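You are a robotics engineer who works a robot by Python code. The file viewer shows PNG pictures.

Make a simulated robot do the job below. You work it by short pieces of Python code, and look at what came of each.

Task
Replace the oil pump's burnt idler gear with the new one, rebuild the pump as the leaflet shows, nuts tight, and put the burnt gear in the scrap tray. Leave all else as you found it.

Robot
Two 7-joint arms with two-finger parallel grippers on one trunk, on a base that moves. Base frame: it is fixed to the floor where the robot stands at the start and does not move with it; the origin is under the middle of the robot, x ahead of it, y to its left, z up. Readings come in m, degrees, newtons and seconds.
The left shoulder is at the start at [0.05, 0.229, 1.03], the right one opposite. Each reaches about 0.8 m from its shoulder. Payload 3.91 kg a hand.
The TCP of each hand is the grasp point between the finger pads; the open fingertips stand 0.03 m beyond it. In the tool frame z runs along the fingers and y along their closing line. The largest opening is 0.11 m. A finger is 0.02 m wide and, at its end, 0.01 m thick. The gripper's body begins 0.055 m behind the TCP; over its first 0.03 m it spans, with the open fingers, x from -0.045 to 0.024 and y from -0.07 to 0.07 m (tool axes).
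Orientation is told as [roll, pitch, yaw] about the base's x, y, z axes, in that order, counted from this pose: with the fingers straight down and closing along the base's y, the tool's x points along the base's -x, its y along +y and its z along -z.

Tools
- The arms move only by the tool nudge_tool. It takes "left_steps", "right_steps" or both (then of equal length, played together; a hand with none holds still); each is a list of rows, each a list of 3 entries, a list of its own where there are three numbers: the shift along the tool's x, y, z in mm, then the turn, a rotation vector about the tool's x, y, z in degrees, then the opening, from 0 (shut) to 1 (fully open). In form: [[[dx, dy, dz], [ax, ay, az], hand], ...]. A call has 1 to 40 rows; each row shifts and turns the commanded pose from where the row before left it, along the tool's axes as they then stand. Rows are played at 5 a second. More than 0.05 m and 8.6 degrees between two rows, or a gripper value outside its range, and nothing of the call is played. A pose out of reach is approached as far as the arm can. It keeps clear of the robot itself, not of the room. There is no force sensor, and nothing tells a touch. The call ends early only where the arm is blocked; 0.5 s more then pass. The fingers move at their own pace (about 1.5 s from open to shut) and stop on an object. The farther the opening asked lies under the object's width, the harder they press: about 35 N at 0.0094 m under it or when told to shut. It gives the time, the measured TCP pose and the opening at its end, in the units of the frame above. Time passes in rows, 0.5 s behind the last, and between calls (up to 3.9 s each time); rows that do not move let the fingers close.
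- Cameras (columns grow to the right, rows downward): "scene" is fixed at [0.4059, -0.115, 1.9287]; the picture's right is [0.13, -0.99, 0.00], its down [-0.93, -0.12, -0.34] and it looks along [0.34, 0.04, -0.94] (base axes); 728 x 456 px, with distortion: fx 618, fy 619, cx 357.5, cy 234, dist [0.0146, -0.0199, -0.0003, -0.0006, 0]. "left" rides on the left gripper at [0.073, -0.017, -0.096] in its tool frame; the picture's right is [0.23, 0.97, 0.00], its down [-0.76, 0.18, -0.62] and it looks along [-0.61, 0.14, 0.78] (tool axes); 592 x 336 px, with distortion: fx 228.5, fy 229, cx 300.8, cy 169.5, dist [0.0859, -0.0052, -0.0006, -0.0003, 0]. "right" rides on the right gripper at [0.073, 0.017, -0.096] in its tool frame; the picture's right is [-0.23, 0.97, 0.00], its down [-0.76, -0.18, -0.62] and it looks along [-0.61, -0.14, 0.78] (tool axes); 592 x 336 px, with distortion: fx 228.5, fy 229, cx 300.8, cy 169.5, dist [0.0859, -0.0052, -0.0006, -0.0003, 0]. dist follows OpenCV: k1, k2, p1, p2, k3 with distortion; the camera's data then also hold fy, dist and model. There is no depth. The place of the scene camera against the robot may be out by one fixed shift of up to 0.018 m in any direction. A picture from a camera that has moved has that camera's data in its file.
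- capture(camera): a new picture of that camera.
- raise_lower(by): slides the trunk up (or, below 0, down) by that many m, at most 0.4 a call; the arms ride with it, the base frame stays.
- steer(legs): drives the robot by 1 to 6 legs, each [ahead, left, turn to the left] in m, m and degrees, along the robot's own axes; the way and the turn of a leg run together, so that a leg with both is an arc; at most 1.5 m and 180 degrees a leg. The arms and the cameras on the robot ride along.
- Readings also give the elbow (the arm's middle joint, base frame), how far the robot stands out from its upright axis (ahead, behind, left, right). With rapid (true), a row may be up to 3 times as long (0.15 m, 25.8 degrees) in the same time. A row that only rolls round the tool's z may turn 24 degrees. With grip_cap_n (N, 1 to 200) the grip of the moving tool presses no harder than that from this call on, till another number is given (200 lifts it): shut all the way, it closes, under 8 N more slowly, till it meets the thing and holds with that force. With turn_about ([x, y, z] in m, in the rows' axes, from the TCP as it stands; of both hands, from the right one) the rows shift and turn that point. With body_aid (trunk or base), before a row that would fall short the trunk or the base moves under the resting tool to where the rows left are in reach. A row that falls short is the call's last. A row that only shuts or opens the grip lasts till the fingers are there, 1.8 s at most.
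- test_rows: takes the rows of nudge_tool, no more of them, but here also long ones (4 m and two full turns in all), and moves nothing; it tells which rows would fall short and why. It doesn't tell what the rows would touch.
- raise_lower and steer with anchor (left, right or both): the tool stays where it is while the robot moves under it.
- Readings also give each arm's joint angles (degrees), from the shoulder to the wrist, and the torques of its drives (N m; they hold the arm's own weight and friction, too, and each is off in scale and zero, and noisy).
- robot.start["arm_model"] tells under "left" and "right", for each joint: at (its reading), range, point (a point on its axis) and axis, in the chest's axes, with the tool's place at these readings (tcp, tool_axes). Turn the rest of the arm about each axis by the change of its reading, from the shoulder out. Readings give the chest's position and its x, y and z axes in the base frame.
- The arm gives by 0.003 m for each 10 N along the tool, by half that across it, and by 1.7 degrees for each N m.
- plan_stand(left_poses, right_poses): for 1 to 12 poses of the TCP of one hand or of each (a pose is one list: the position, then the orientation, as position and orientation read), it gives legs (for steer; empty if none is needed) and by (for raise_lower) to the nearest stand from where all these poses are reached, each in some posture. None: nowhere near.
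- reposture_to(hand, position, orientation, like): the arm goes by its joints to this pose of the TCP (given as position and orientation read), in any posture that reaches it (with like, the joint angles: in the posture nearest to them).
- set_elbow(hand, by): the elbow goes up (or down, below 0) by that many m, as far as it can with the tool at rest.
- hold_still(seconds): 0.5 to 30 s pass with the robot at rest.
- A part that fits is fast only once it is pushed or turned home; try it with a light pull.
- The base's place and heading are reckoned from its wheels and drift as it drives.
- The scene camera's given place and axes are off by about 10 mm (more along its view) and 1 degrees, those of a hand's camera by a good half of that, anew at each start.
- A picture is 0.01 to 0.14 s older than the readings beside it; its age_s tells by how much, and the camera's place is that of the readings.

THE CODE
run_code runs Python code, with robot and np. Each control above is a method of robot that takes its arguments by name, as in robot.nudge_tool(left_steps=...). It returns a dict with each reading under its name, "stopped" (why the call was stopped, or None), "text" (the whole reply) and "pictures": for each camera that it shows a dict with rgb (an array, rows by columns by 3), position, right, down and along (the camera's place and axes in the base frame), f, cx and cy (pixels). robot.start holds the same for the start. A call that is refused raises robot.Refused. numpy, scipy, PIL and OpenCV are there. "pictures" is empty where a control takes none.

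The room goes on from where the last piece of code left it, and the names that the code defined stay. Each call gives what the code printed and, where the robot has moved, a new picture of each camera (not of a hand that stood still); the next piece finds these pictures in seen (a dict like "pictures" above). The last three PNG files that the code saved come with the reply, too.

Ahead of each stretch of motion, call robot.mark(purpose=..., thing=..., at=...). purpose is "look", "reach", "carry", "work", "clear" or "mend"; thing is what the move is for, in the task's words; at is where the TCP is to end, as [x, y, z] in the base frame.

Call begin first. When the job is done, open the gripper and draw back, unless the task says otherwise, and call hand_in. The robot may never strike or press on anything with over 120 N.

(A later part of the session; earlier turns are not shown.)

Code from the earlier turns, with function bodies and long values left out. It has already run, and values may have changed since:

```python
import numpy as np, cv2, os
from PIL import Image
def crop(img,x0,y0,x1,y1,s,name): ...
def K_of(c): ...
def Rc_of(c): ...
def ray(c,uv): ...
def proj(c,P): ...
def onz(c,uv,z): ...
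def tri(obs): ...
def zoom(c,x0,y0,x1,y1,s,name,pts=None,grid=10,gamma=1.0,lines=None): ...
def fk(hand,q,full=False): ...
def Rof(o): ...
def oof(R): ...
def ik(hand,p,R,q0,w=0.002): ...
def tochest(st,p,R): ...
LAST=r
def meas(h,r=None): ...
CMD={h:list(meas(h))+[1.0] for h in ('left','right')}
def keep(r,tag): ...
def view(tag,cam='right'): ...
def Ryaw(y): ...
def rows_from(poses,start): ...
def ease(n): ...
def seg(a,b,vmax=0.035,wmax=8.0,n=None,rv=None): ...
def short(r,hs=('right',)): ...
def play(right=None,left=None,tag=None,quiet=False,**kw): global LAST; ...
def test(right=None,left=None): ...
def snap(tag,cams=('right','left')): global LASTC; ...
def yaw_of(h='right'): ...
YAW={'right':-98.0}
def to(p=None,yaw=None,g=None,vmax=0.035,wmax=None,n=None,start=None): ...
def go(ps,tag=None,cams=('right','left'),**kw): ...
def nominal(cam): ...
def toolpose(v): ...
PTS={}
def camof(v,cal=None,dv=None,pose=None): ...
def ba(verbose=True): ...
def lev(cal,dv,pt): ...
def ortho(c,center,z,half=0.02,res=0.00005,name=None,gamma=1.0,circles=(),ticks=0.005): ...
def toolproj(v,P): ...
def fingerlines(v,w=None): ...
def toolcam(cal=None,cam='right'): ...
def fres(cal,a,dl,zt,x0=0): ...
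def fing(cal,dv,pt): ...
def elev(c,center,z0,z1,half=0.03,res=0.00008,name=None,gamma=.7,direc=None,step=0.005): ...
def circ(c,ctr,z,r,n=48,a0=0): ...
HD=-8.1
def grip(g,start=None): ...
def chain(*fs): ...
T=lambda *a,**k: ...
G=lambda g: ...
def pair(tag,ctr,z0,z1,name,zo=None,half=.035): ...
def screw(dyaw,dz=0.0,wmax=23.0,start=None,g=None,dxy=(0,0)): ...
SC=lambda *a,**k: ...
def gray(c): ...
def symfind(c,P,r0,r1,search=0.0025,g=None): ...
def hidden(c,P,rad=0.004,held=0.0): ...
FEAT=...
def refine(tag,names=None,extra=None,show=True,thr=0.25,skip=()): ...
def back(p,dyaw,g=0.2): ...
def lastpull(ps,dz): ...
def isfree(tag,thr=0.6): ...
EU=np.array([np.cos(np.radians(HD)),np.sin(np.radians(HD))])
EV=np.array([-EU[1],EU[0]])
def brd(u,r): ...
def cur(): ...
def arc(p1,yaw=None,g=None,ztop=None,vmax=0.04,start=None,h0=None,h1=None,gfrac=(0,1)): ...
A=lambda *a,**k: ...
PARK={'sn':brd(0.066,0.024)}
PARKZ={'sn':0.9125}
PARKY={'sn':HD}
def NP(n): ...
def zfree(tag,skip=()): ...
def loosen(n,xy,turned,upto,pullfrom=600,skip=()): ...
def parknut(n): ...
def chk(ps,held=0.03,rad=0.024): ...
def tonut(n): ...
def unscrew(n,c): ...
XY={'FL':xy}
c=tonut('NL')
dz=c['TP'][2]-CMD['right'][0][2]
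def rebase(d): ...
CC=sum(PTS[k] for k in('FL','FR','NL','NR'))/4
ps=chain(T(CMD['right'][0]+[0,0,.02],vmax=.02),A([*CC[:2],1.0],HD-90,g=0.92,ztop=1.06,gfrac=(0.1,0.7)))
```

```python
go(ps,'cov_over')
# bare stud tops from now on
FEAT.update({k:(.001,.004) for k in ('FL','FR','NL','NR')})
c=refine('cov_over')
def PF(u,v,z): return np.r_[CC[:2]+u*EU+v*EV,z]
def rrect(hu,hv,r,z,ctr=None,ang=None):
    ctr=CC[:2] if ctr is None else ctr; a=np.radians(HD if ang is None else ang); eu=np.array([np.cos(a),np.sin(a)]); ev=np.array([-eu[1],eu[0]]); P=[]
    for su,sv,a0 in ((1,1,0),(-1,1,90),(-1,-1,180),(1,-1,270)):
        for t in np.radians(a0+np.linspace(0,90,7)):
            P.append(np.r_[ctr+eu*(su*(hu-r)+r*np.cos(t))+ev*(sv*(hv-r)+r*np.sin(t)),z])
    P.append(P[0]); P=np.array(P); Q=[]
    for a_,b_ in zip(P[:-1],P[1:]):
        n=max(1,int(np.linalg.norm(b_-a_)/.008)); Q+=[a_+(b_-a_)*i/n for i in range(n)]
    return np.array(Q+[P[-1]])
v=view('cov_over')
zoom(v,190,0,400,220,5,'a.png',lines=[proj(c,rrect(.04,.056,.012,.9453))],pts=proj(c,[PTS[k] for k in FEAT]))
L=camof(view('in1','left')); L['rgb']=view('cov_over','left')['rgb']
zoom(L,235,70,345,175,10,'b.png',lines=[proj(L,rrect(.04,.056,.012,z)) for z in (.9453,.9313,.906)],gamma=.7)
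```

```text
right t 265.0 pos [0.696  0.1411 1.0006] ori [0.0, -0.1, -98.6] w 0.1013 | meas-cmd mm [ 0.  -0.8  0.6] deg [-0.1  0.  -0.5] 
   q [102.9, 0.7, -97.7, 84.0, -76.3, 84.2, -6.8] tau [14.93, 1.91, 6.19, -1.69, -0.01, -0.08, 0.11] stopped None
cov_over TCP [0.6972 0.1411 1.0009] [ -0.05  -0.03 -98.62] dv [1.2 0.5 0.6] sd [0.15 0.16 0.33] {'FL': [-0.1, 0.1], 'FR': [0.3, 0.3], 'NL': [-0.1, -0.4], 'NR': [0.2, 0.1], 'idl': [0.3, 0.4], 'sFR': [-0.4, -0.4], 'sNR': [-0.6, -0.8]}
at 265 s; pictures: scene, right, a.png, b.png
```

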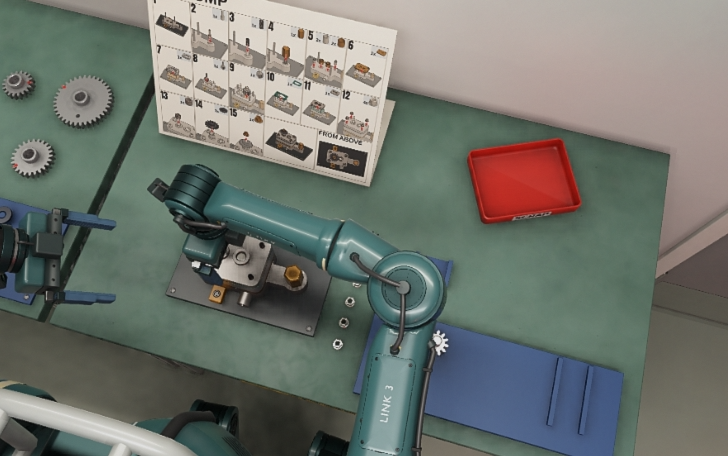

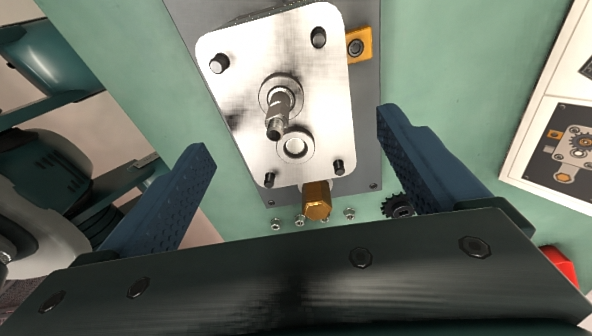

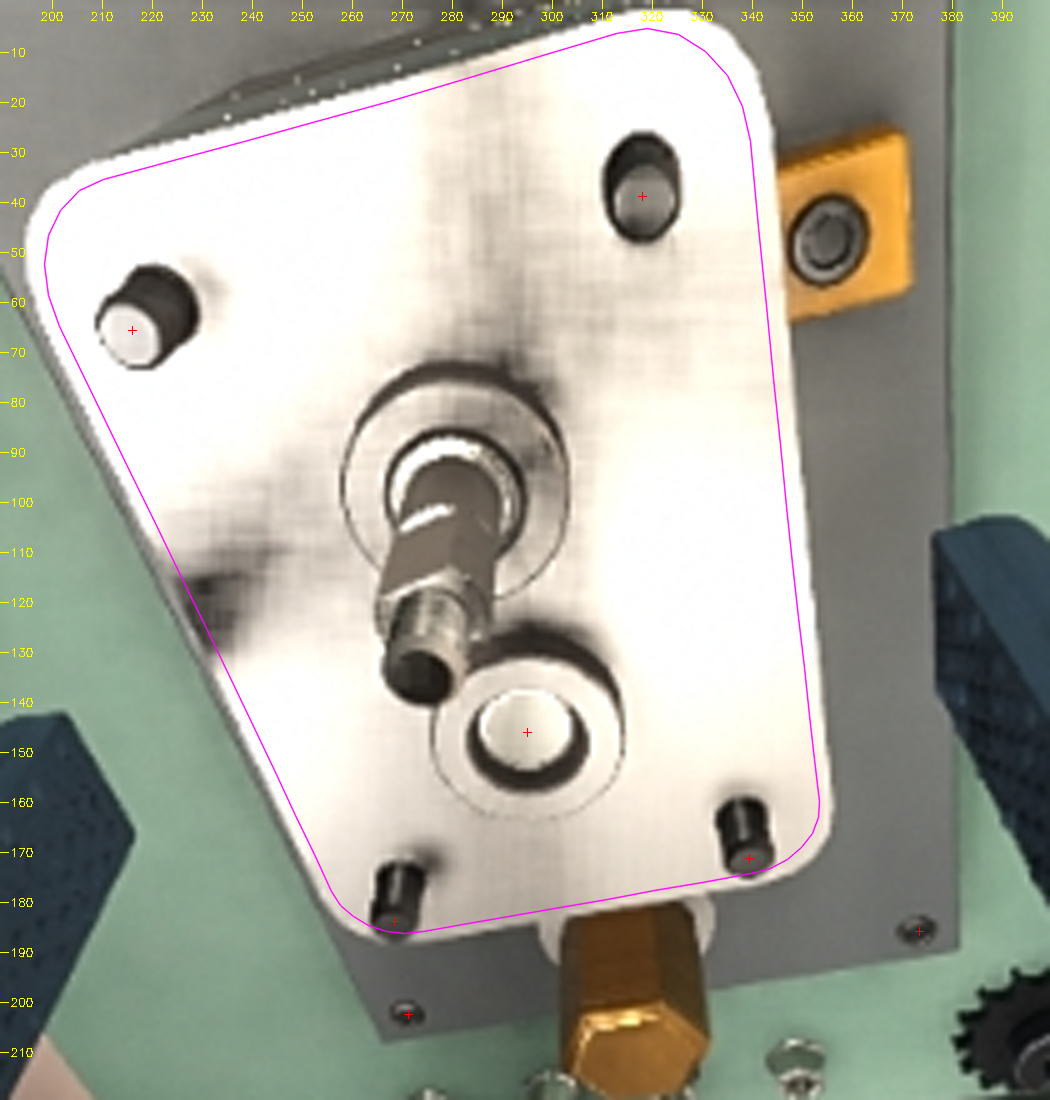

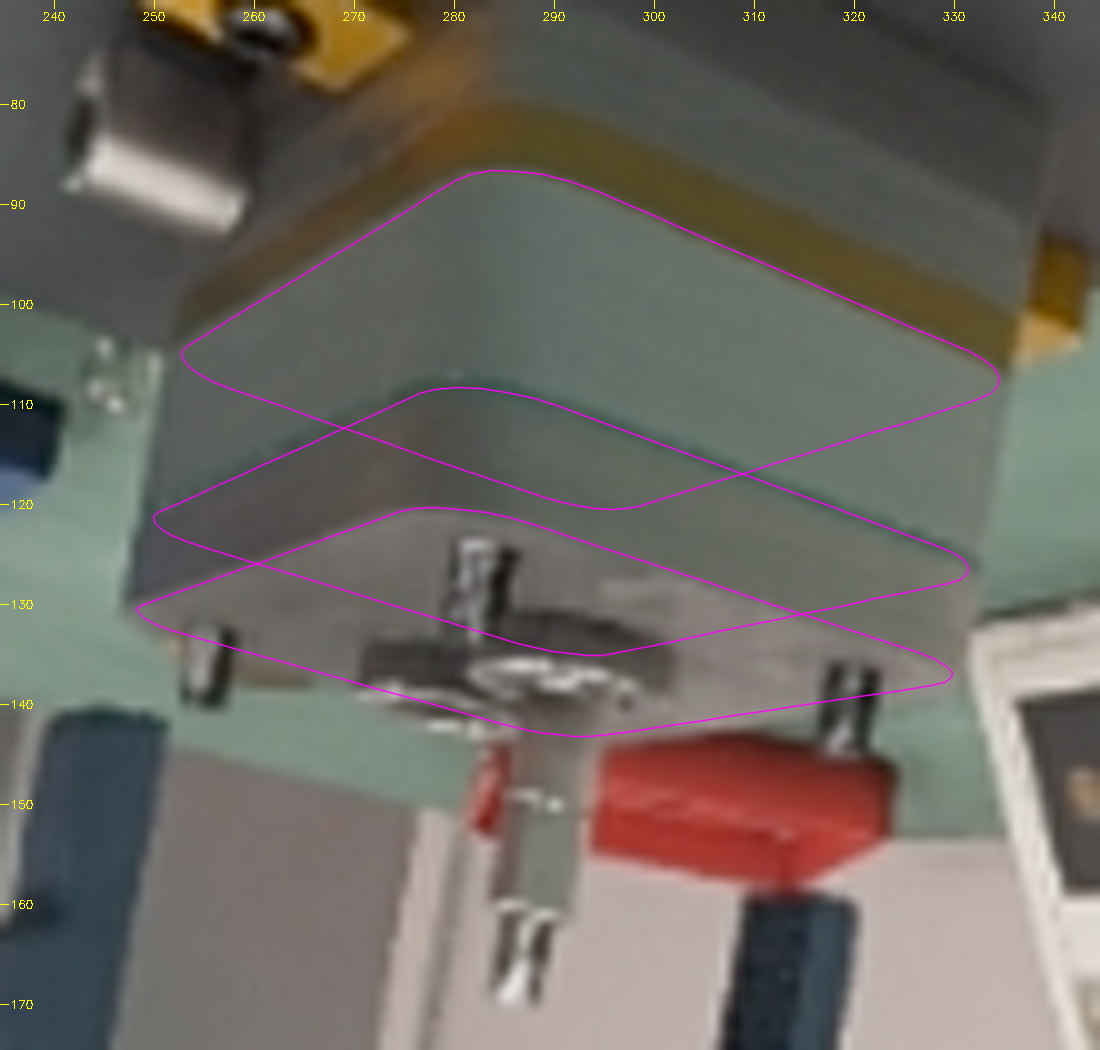

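```python
CMD['right'][1]=Ryaw(-98.5); YAW['right']=-98.5   # the tracked aim is set to what the pictures show
cxy=CC[:2]+[-0.0010,0.0007]
go(chain(T([*cxy,0.9636],yaw=HD-90,g=0.86,vmax=.014),G(0)),'cov_grip')
c=refine('cov_grip')
robot.mark(purpose="carry",thing="pump cover",at=[*brd(.074,.235),0.912])
go(to([*cxy,0.9716],vmax=.003),'cov_8')
c=refine('cov_8',names=['sFR','sNR','FL','NL','FR','NR'])
def side(tags,name,box=(235,85,345,180),s=7,gamma=.7):
    ims=[]
    for t in tags:
        a=view(t,'left')['rgb'][box[1]:box[3],box[0]:box[2]][::-1,::-1]
        ims.append(cv2.resize((255*(a/255.)**gamma).astype(np.uint8),None,fx=s,fy=s,interpolation=cv2.INTER_CUBIC))
    Image.fromarray(np.hstack(ims)).save(name)
side(['cov_grip','cov_8'],'a.png')
```

```text
right t 267.1 pos [0.6966 0.1438 0.9643] ori [0.0, -0.2, -98.1] w 0.0834 | meas-cmd mm [1.6 1.2 0.7] deg [-0.2  0.   0. ] 
   q [100.3, -0.2, -101.2, 84.2, -78.4, 80.3, -6.8] tau [14.85, 1.95, 6.36, -1.61, 0.03, -0.07, 0.05] stopped None
cov_grip TCP [0.6967 0.1445 0.9636] [ -0.09  -0.25 -98.14] dv [ 0.   0.9 -1.5] sd [0.16 0.29 0.28] {'FL': [0.2, -1.8], 'FR': [-0.4, 0.3], 'NL': [0.3, 3.7], 'idl': [-0.8, -0.4], 'sFR': [0.0, 0.4]}
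right t 268.1 pos [0.6978 0.1427 0.9707] ori [-0.2, -0.1, -98.0] w 0.0834 | meas-cmd mm [ 2.8  0.1 -0.9] deg [-0.1  0.2  0.1] 
   q [100.8, 0.2, -100.6, 84.4, -77.9, 80.7, -6.8] tau [17.4, 3.57, 6.99, -2.72, -0.17, 0.5, 0.06] stopped None
cov_8 TCP [0.6967 0.1432 0.9714] [ -0.24  -0.03 -98.03] dv [0.1 0.2 0.8] sd [0.16 0.16 0.32] {'sFR': [-0.5, -0.4], 'FL': [-0.4, -5.0], 'NL': [0.1, -0.2], 'FR': [0.3, 0.7], 'NR': [0.2, 0.3]}
at 268 s; pictures: scene, right, a.png
```

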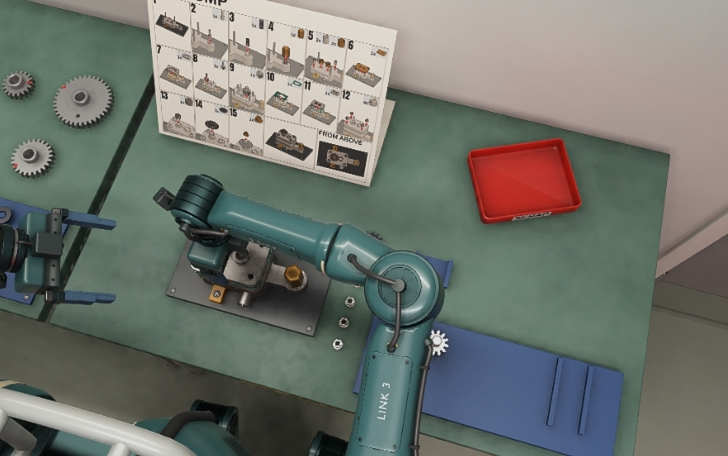

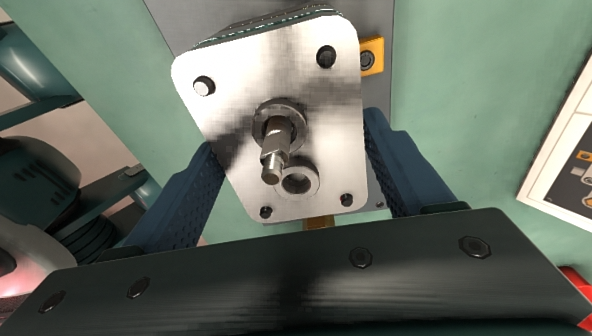

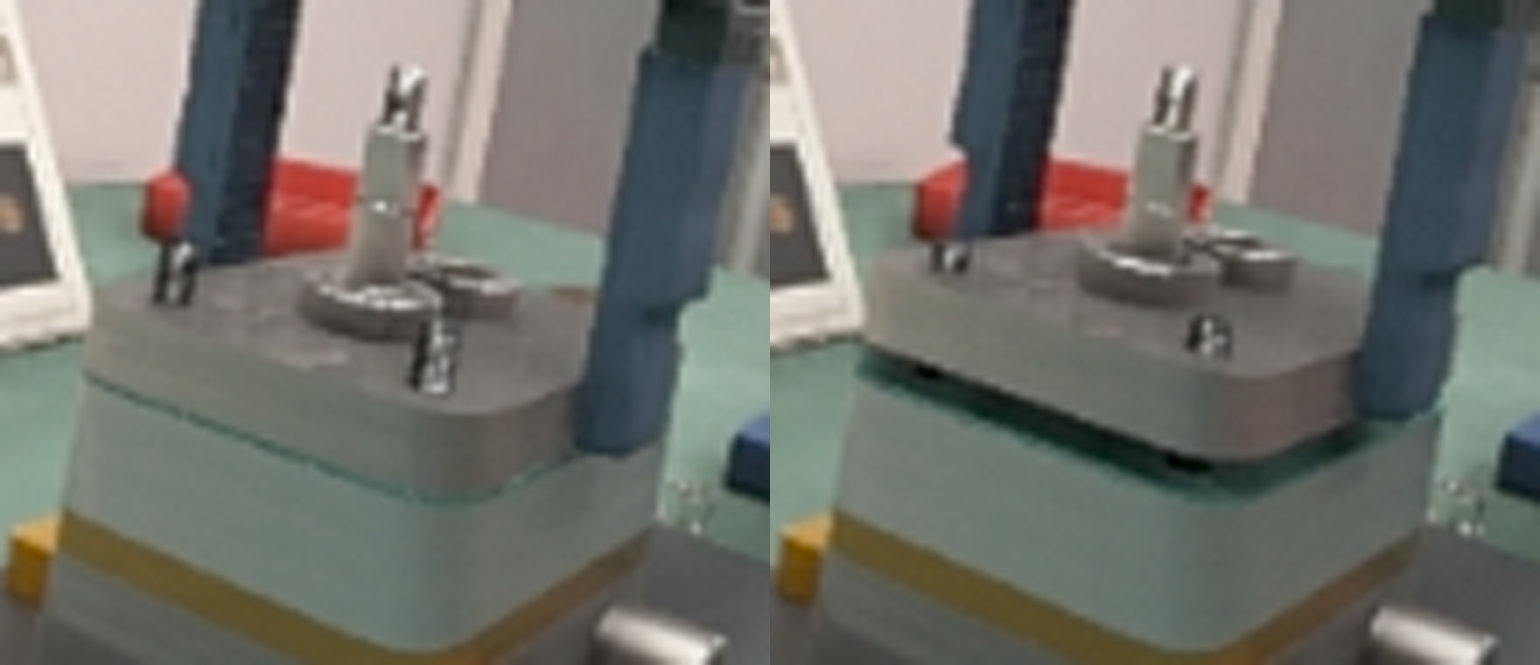

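```python
go(to([*cxy,1.040],vmax=.011),'cov_up')
side(['cov_up'],'a.png',box=(225,85,355,200),s=8)
zoom(view('cov_up'),160,0,400,235,4.5,'b.png')
```

```text
right t 270.2 pos [0.6954 0.1431 1.0414] ori [-0.2, -0.3, -98.1] w 0.0834 | meas-cmd mm [0.4 0.5 1.4] deg [-0.3  0.2 -0. ] 
   q [106.8, 0.4, -95.1, 82.5, -72.6, 87.6, -8.1] tau [16.51, 2.97, 7.26, -3.52, 0.05, 0.05, 0.04] stopped None
at 270 s; pictures: scene, right, a.png, b.png
```

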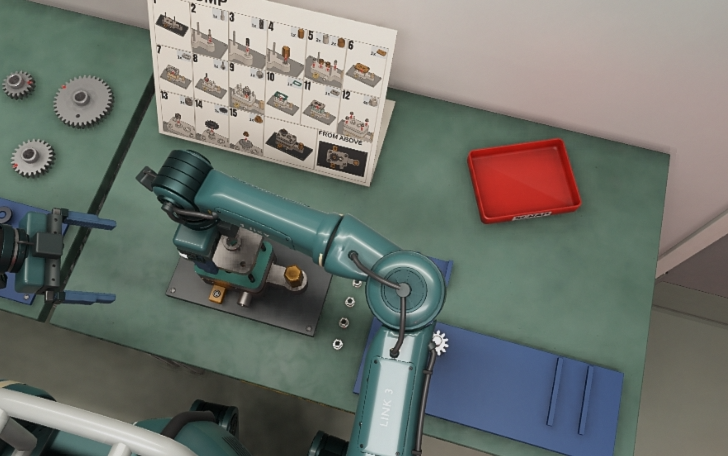

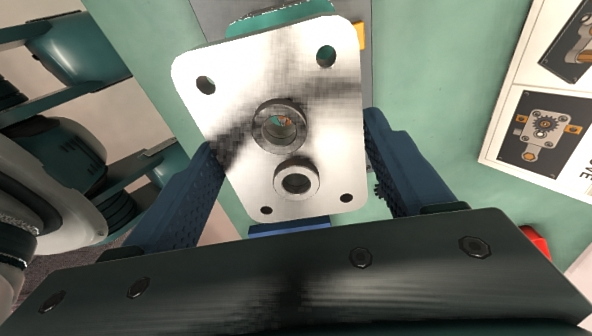

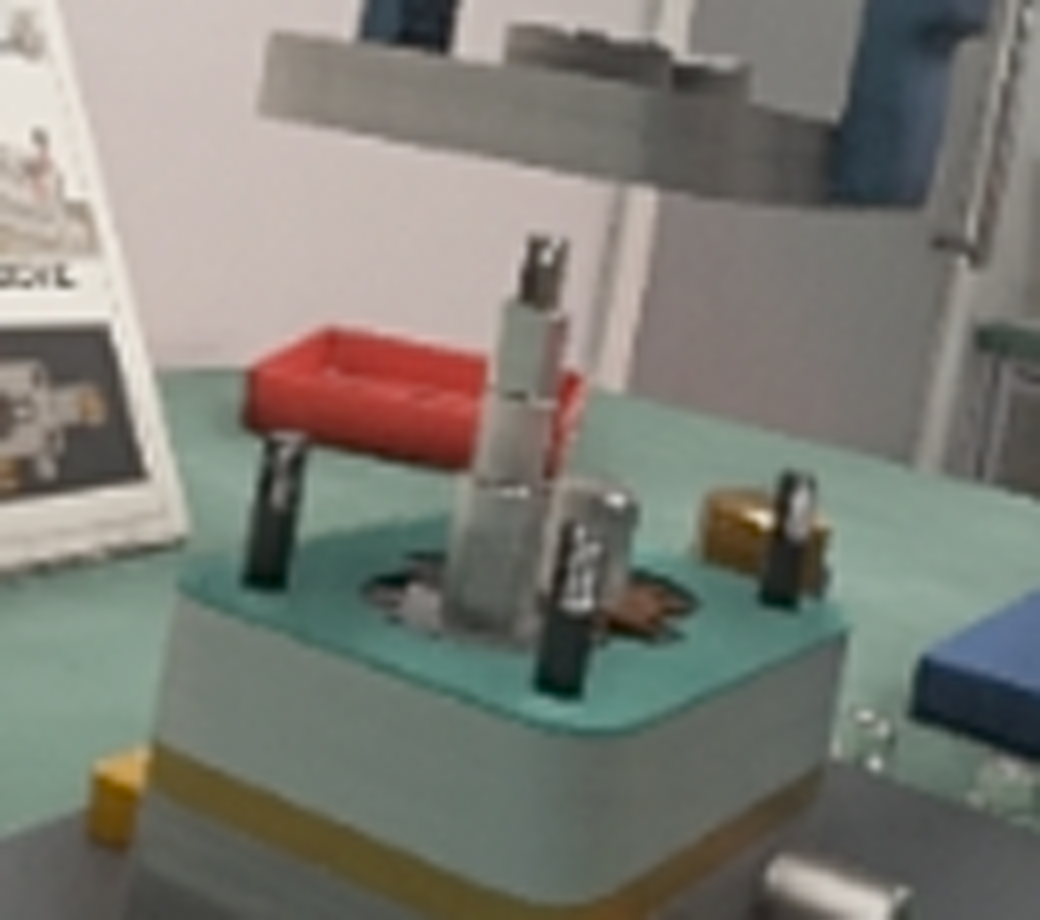

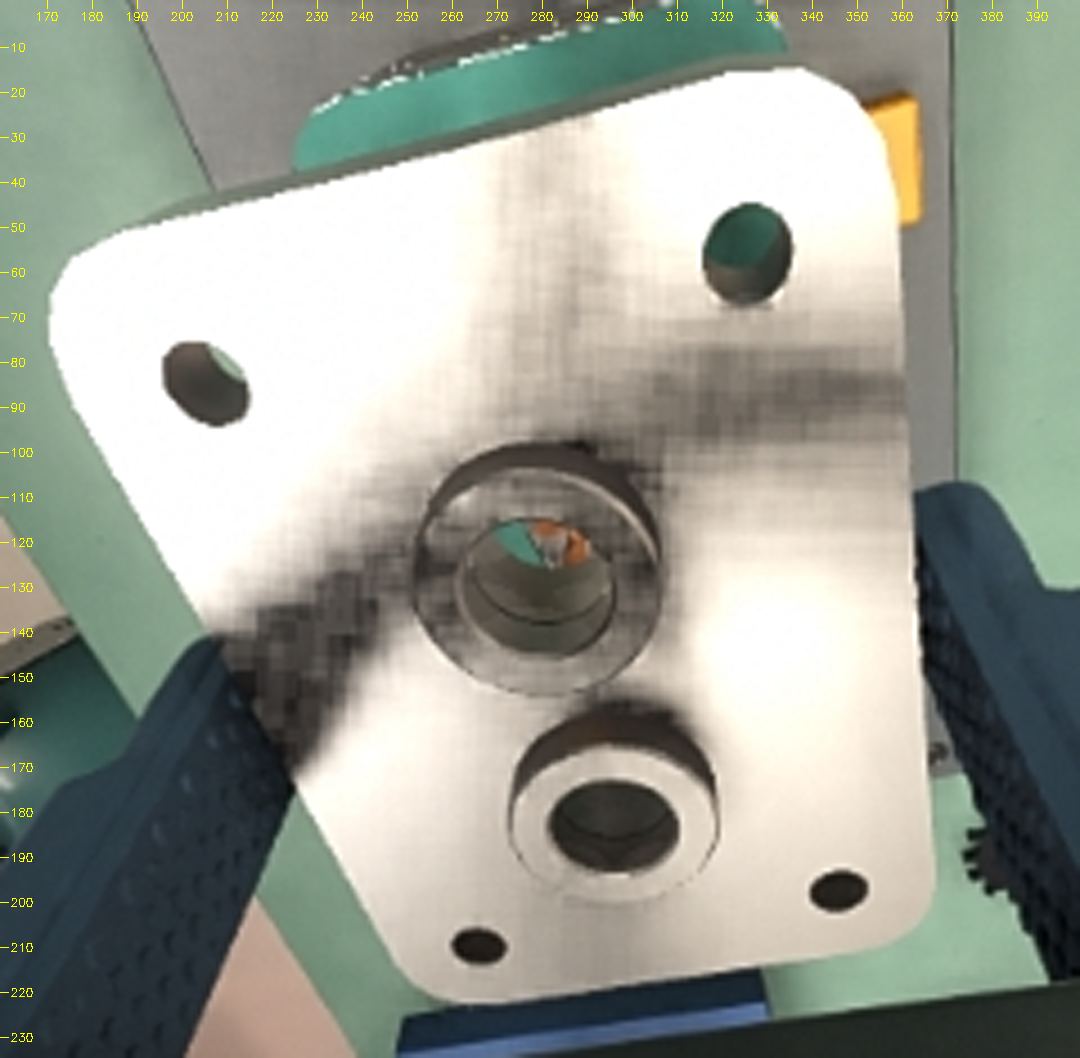

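```python
PARK['cov']=brd(.074,.235); PARKZ['cov']=0.9098; PARKY['cov']=HD-90
ps=chain(A([*PARK['cov'],0.922],HD-90,ztop=1.065,vmax=.035),T([*PARK['cov'],PARKZ['cov']],vmax=.005))
print(np.array([x[0] for x in ps]))
go(ps,'cov_dn0',cams=('right','scene'))
go(grip(0.9),'cov_down',cams=('right',))
zoom(view('cov_dn0','scene'),180,210,290,300,11,'a.png')
Image.fromarray(np.hstack([cv2.resize(view(t)['rgb'][0:235,160:400],None,fx=3,fy=3,interpolation=cv2.INTER_CUBIC) for t in ('cov_dn0','cov_down')])).save('b.png')
```

```text
[[ 0.6933  0.1369  1.0487]
 [ 0.6868  0.1154  1.0552]
 [ 0.6772  0.0835  1.0588]
 [ 0.6675  0.0515  1.0605]
 [ 0.6579  0.0194  1.0614]
 [ 0.6482 -0.0127  1.0616]
 [ 0.6385 -0.0448  1.0613]
 [ 0.6289 -0.0769  1.0604]
 [ 0.6192 -0.109   1.0589]
 [ 0.6096 -0.141   1.0566]
 [ 0.5999 -0.1729  1.0532]
 [ 0.5904 -0.2047  1.0484]
 [ 0.5809 -0.2361  1.0413]
 [ 0.5718 -0.2665  1.0306]
 [ 0.5634 -0.2941  1.0138]
 [ 0.5573 -0.3145  0.9882]
 [ 0.5544 -0.3242  0.9564]
 [ 0.5537 -0.3263  0.9331]
 [ 0.5537 -0.3265  0.922 ]
 [ 0.5537 -0.3265  0.92  ]
 [ 0.5537 -0.3265  0.9159]
 [ 0.5537 -0.3265  0.9118]
 [ 0.5537 -0.3265  0.9098]]
right t 275.1 pos [ 0.5556 -0.3247  0.9118] ori [-0.1, -0.3, -98.1] w 0.0834 | meas-cmd mm [1.9 1.8 2. ] deg [-0.3  0.1 -0. ] 
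   q [95.1, 90.1, -104.8, 121.4, -95.2, 81.9, -57.4] tau [6.0, -1.17, 5.98, 0.04, -0.1, -0.17, 0.06] stopped None
right t 275.9 pos [ 0.554  -0.3254  0.9104] ori [-0.1, -0.3, -98.1] w 0.0985 | meas-cmd mm [0.3 1.1 0.6] deg [-0.3  0.1 -0. ] 
   q [94.9, 90.1, -104.9, 121.3, -95.3, 81.7, -57.4] tau [6.27, -1.31, 5.88, 0.73, 0.08, 0.0, 0.09] stopped None
at 276 s; pictures: scene, right, a.png, b.png
```

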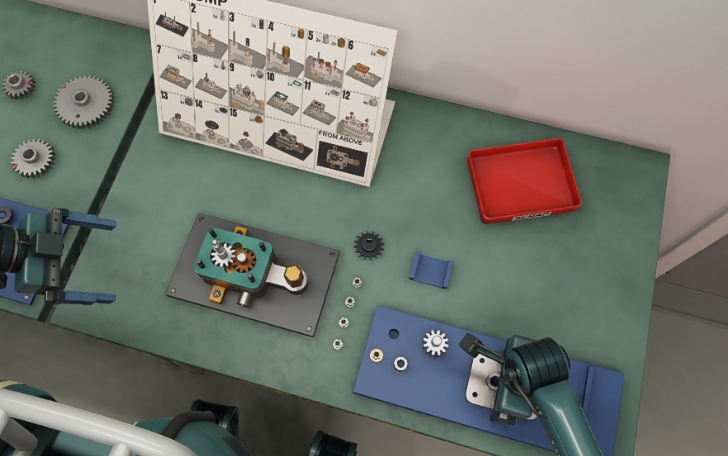

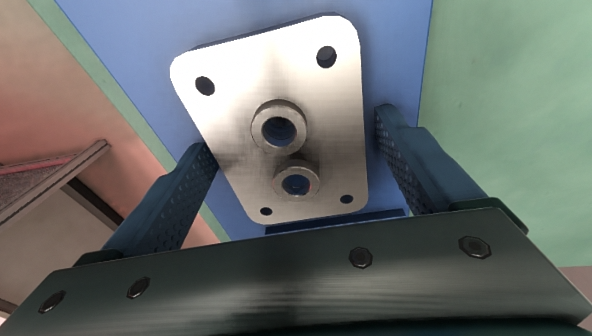

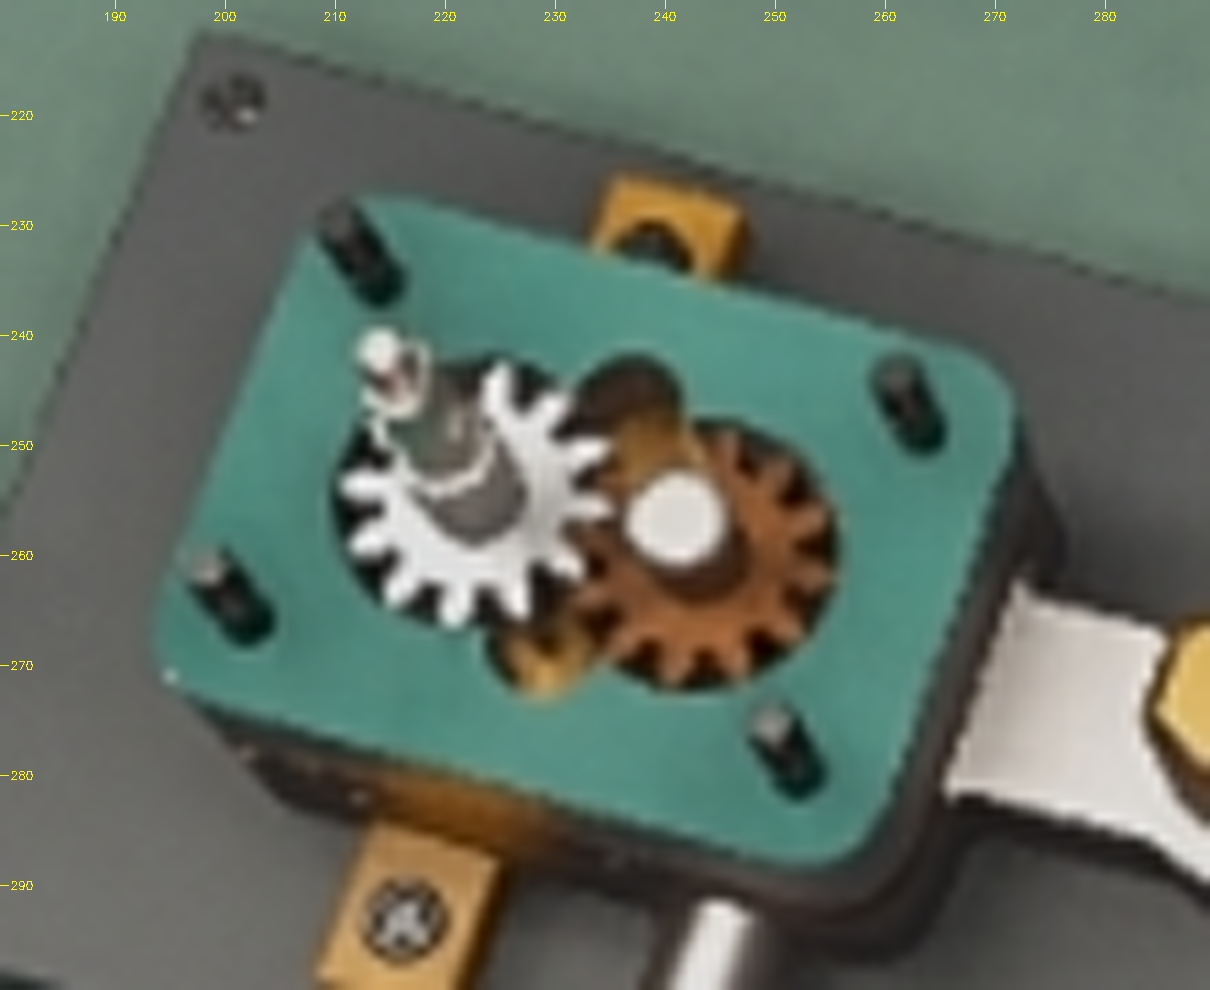

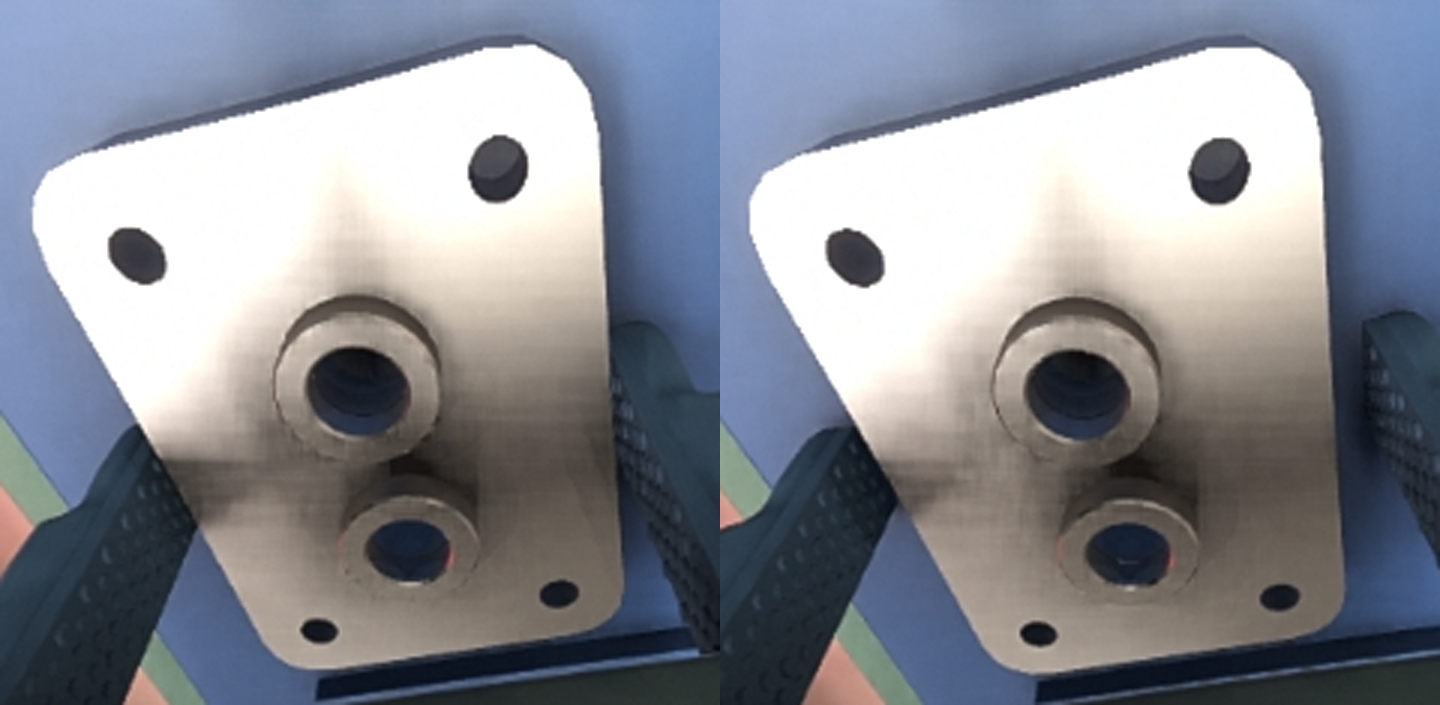

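```python
ID=PTS['idl'][:2].copy()
robot.mark(purpose="reach",thing="burnt idler gear",at=[*ID,0.965])
ps=chain(T(CMD['right'][0]+[0,0,.03],vmax=.02),A([*ID,1.0],HD-120,g=0.30,ztop=1.06,gfrac=(0.1,0.7)))
print(np.array([np.r_[x[0],x[2]] for x in ps])[-6:])
go(ps,'idl_over')
v=view('idl_over'); c=camof(v)
zoom(v,180,0,420,210,5.5,'a.png',pts=proj(c,list(PTS.values())))
```

```text
[[ 0.6532 -0.0057  1.0532  0.3   ]
 [ 0.6649  0.0319  1.0504  0.3   ]
 [ 0.6765  0.0693  1.0449  0.3   ]
 [ 0.6876  0.1052  1.0329  0.3   ]
 [ 0.6929  0.1224  1.0129  0.3   ]
 [ 0.6935  0.1241  1.      0.3   ]]
right t 279.9 pos [0.6944 0.1257 1.0005] ori [0.0, -0.1, -127.9] w 0.0326 | meas-cmd mm [0.9 1.6 0.5] deg [-0.1  0.1  0.2] 
   q [103.9, 3.6, -98.6, 87.4, -75.7, 83.3, 22.8] tau [15.16, 2.01, 6.33, -1.93, -0.01, -0.09, 0.05] stopped None
at 280 s; pictures: scene, right, a.png
```

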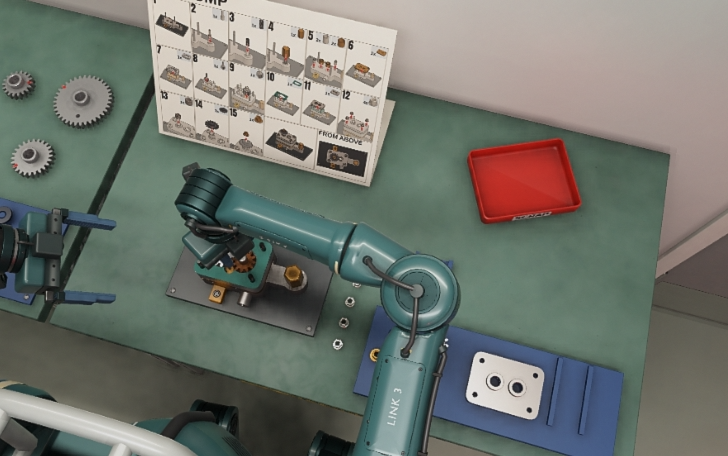

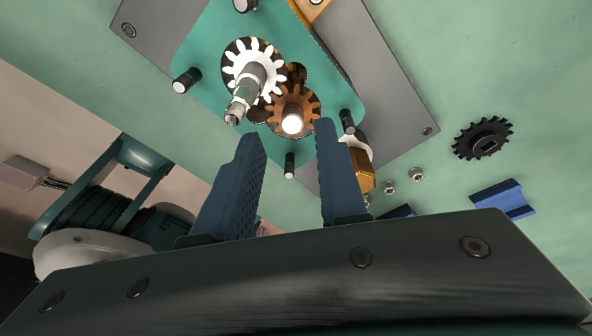

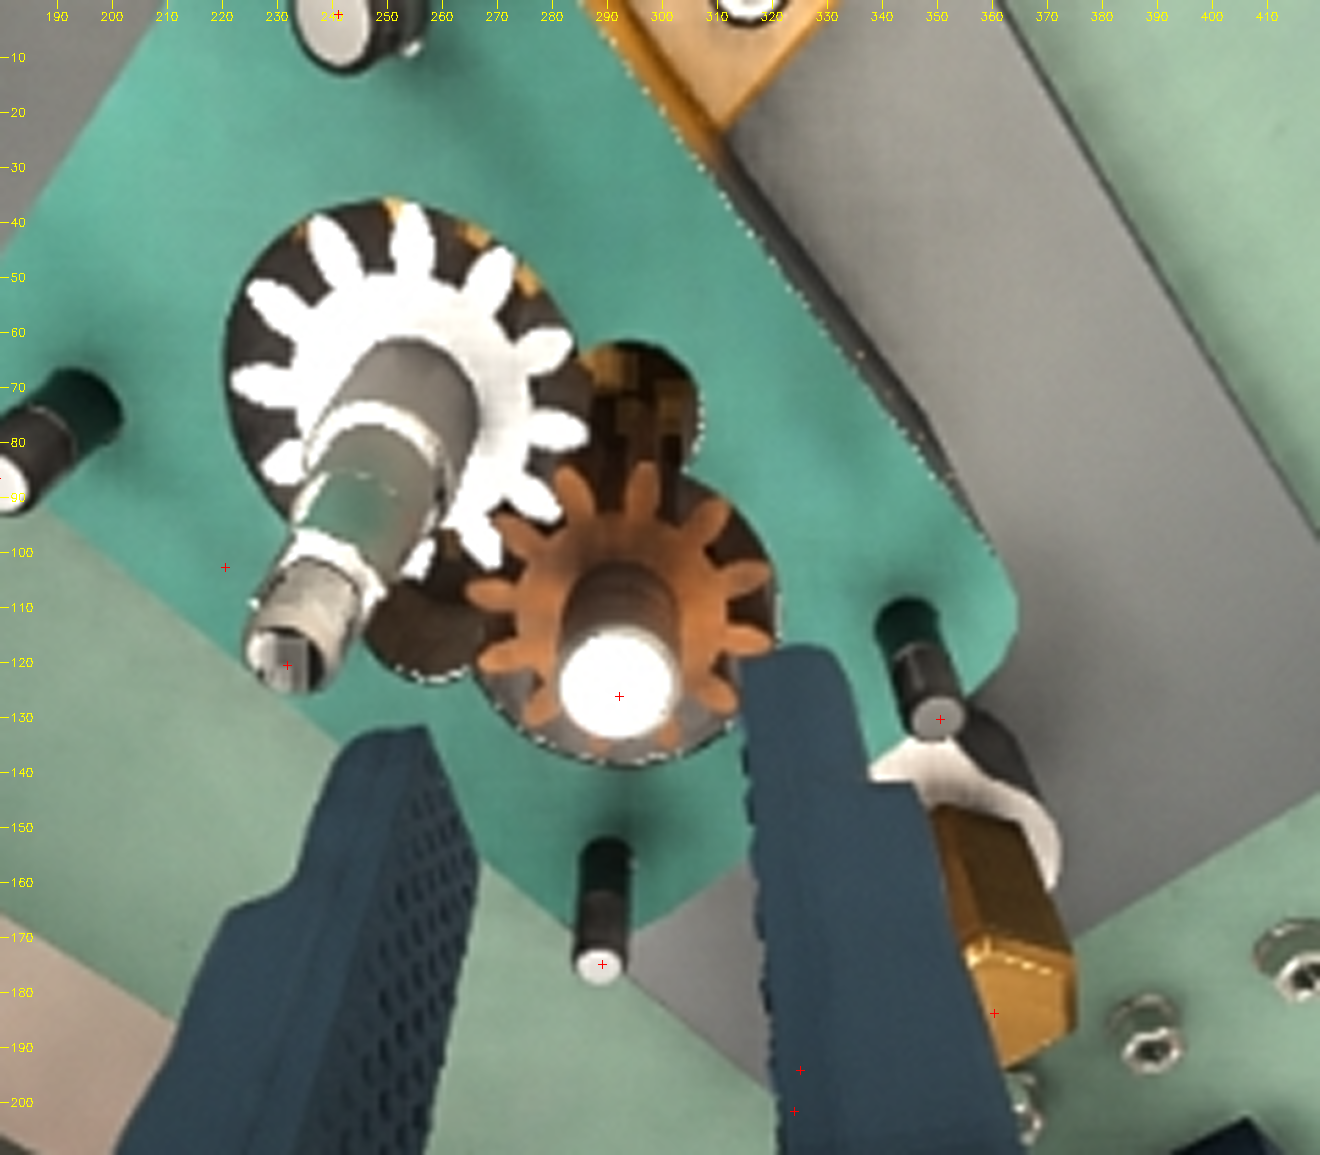

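```python
c=refine('idl_over',names=['sFR','sNL'],extra={'FR':(350.1,129.9),'NR':(288.7,175.3),'NL':(179.8,87.6),'spr':(231.4,119.8)})
print('idl top',onz(c,(292,124.3),0.9508)-PTS['idl'],onz(c,(292,124.3),0.9495)-PTS['idl'])
ortho(c,CC,0.9305,0.045,0.00008,'a.png',gamma=.7)
im=ortho(c,ID,0.9305,0.027,0.00005,'b.png',gamma=.7,circles=(.021,.022))
zoom(view('start','scene'),455,125,595,235,7,'c.png')
print(onz(camof(view('start','scene')),[(483.5,222),(581,207),(565.5,139),(467,152)],0.892))
```

```text
idl_over TCP [0.6939 0.1257 1.0002] [  -0.04   -0.09 -128.08] dv [ 0.2 -0.   0.4] sd [0.21 0.15 0.31] {'sFR': [-0.5, 0.2], 'sNL': [0.1, -0.0], 'FR': [0.2, 0.1], 'NR': [0.3, -0.5], 'NL': [-0.7, -0.8], 'spr': [0.2, 0.5]}
idl top [ 0.0011  0.0008 -0.    ] [ 0.0005  0.0004 -0.0013]
[[ 0.8299 -0.2722  0.892 ]
 [ 0.881  -0.4411  0.892 ]
 [ 1.0137 -0.411   0.892 ]
 [ 0.9633 -0.2331  0.892 ]]
at 280 s; pictures: a.png, b.png, c.png
```

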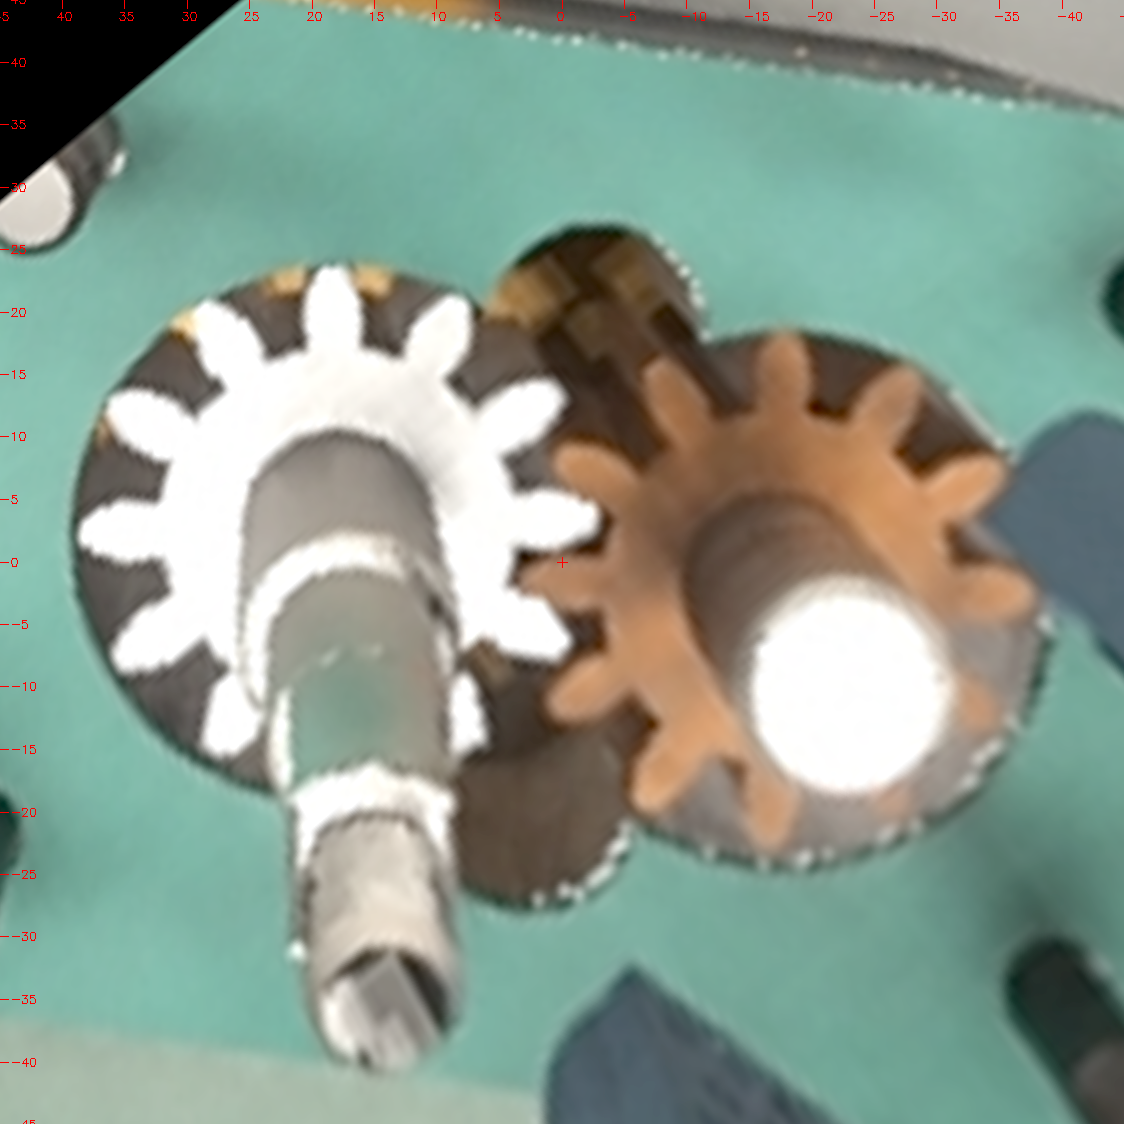

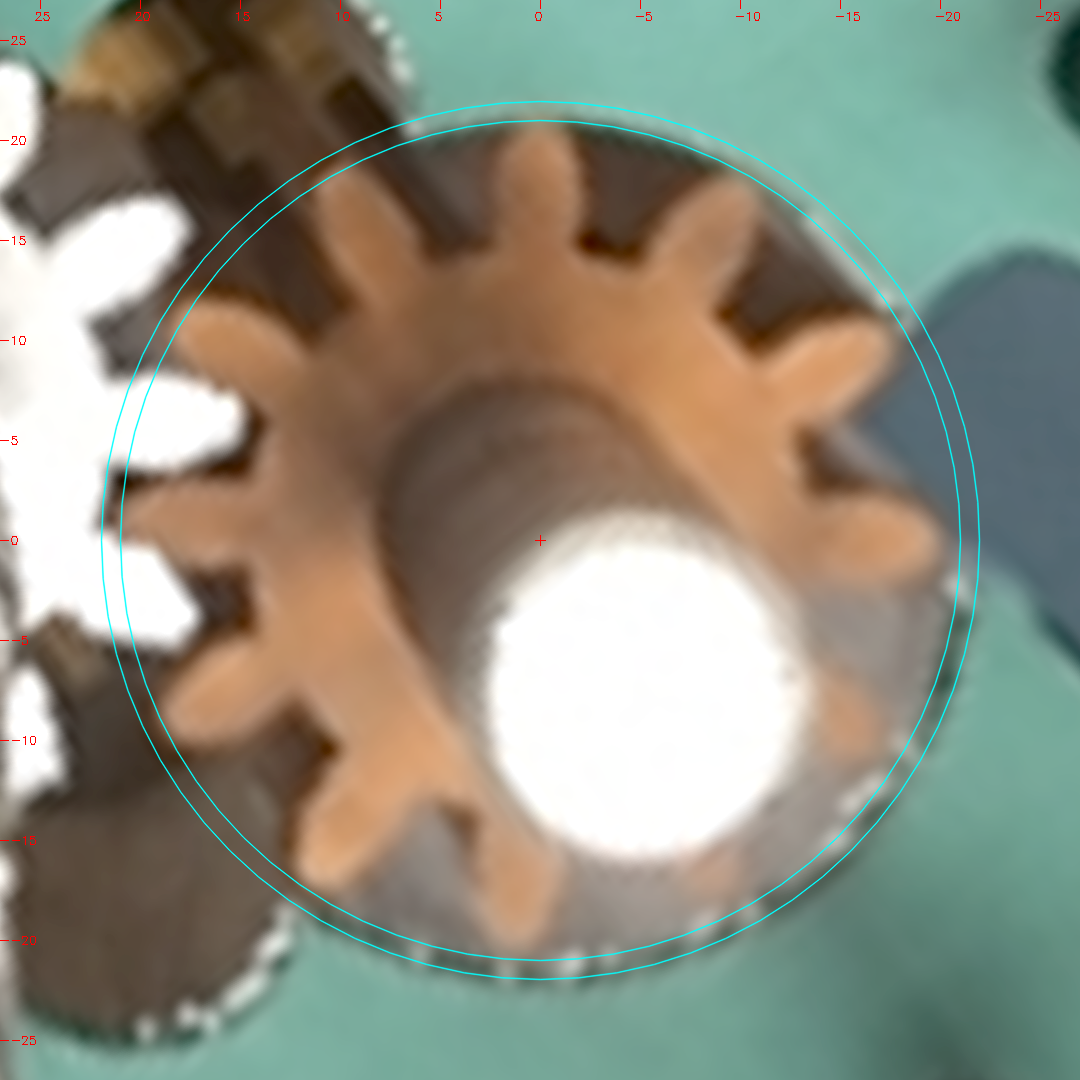

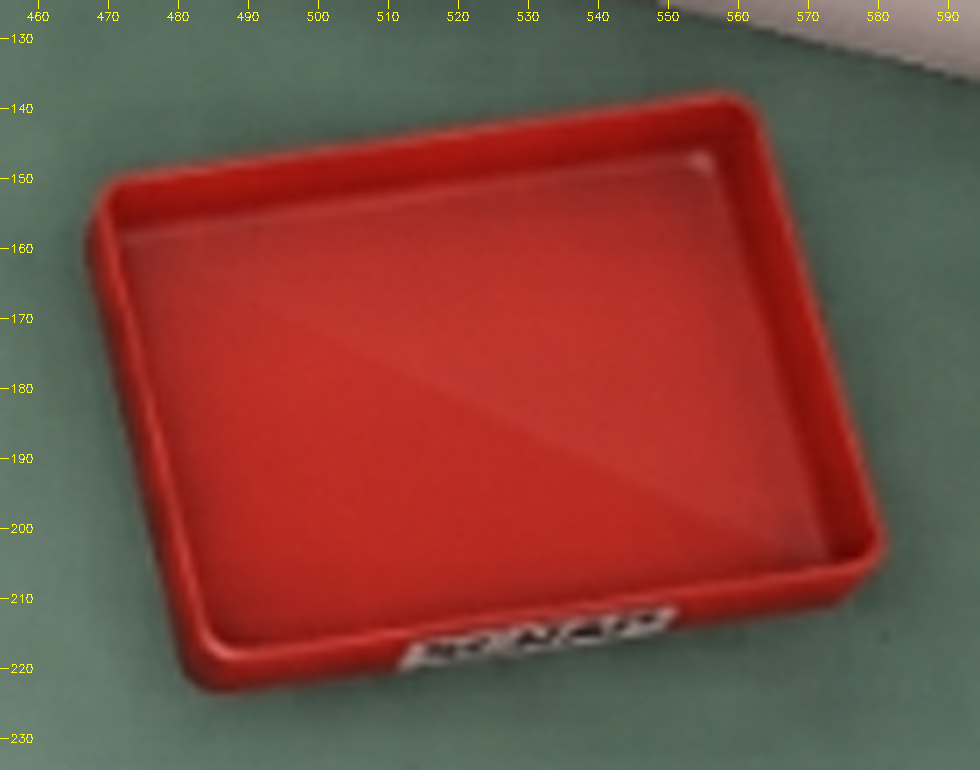

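```python
ixy=CMD['right'][0][:2]+[0.0,-0.0012]
go(chain(T([*ixy,0.9645],g=0.24,vmax=.014),G(0)),'idl_grip')
robot.mark(purpose="carry",thing="burnt idler gear",at=[*PTS['hole'][:2],0.938])
go(to([*ixy,0.9725],vmax=.003),'idl_8')
side(['idl_grip','idl_8'],'a.png')
Image.fromarray(np.hstack([cv2.resize(view(t)['rgb'][20:210,190:380],None,fx=4,fy=4,interpolation=cv2.INTER_CUBIC) for t in ('idl_grip','idl_8')])).save('b.png')
```

```text
right t 281.6 pos [0.6936 0.1247 0.9648] ori [0.0, 0.0, -127.9] w 0.0151 | meas-cmd mm [0.1 1.8 0.3] deg [0.  0.  0.2] 
   q [101.6, 3.5, -102.2, 88.3, -78.0, 79.1, 23.3] tau [15.1, 0.95, 6.08, -2.09, -0.03, 0.04, 0.09] stopped None
right t 282.9 pos [0.6939 0.1241 0.973 ] ori [0.0, 0.0, -127.9] w 0.015 | meas-cmd mm [0.4 1.2 0.5] deg [0.  0.  0.2] 
   q [102.2, 3.6, -101.5, 88.2, -77.3, 79.9, 23.1] tau [16.6, 2.03, 6.98, -2.39, 0.03, 0.05, 0.08] stopped None
at 283 s; pictures: scene, right, a.png, b.png
```

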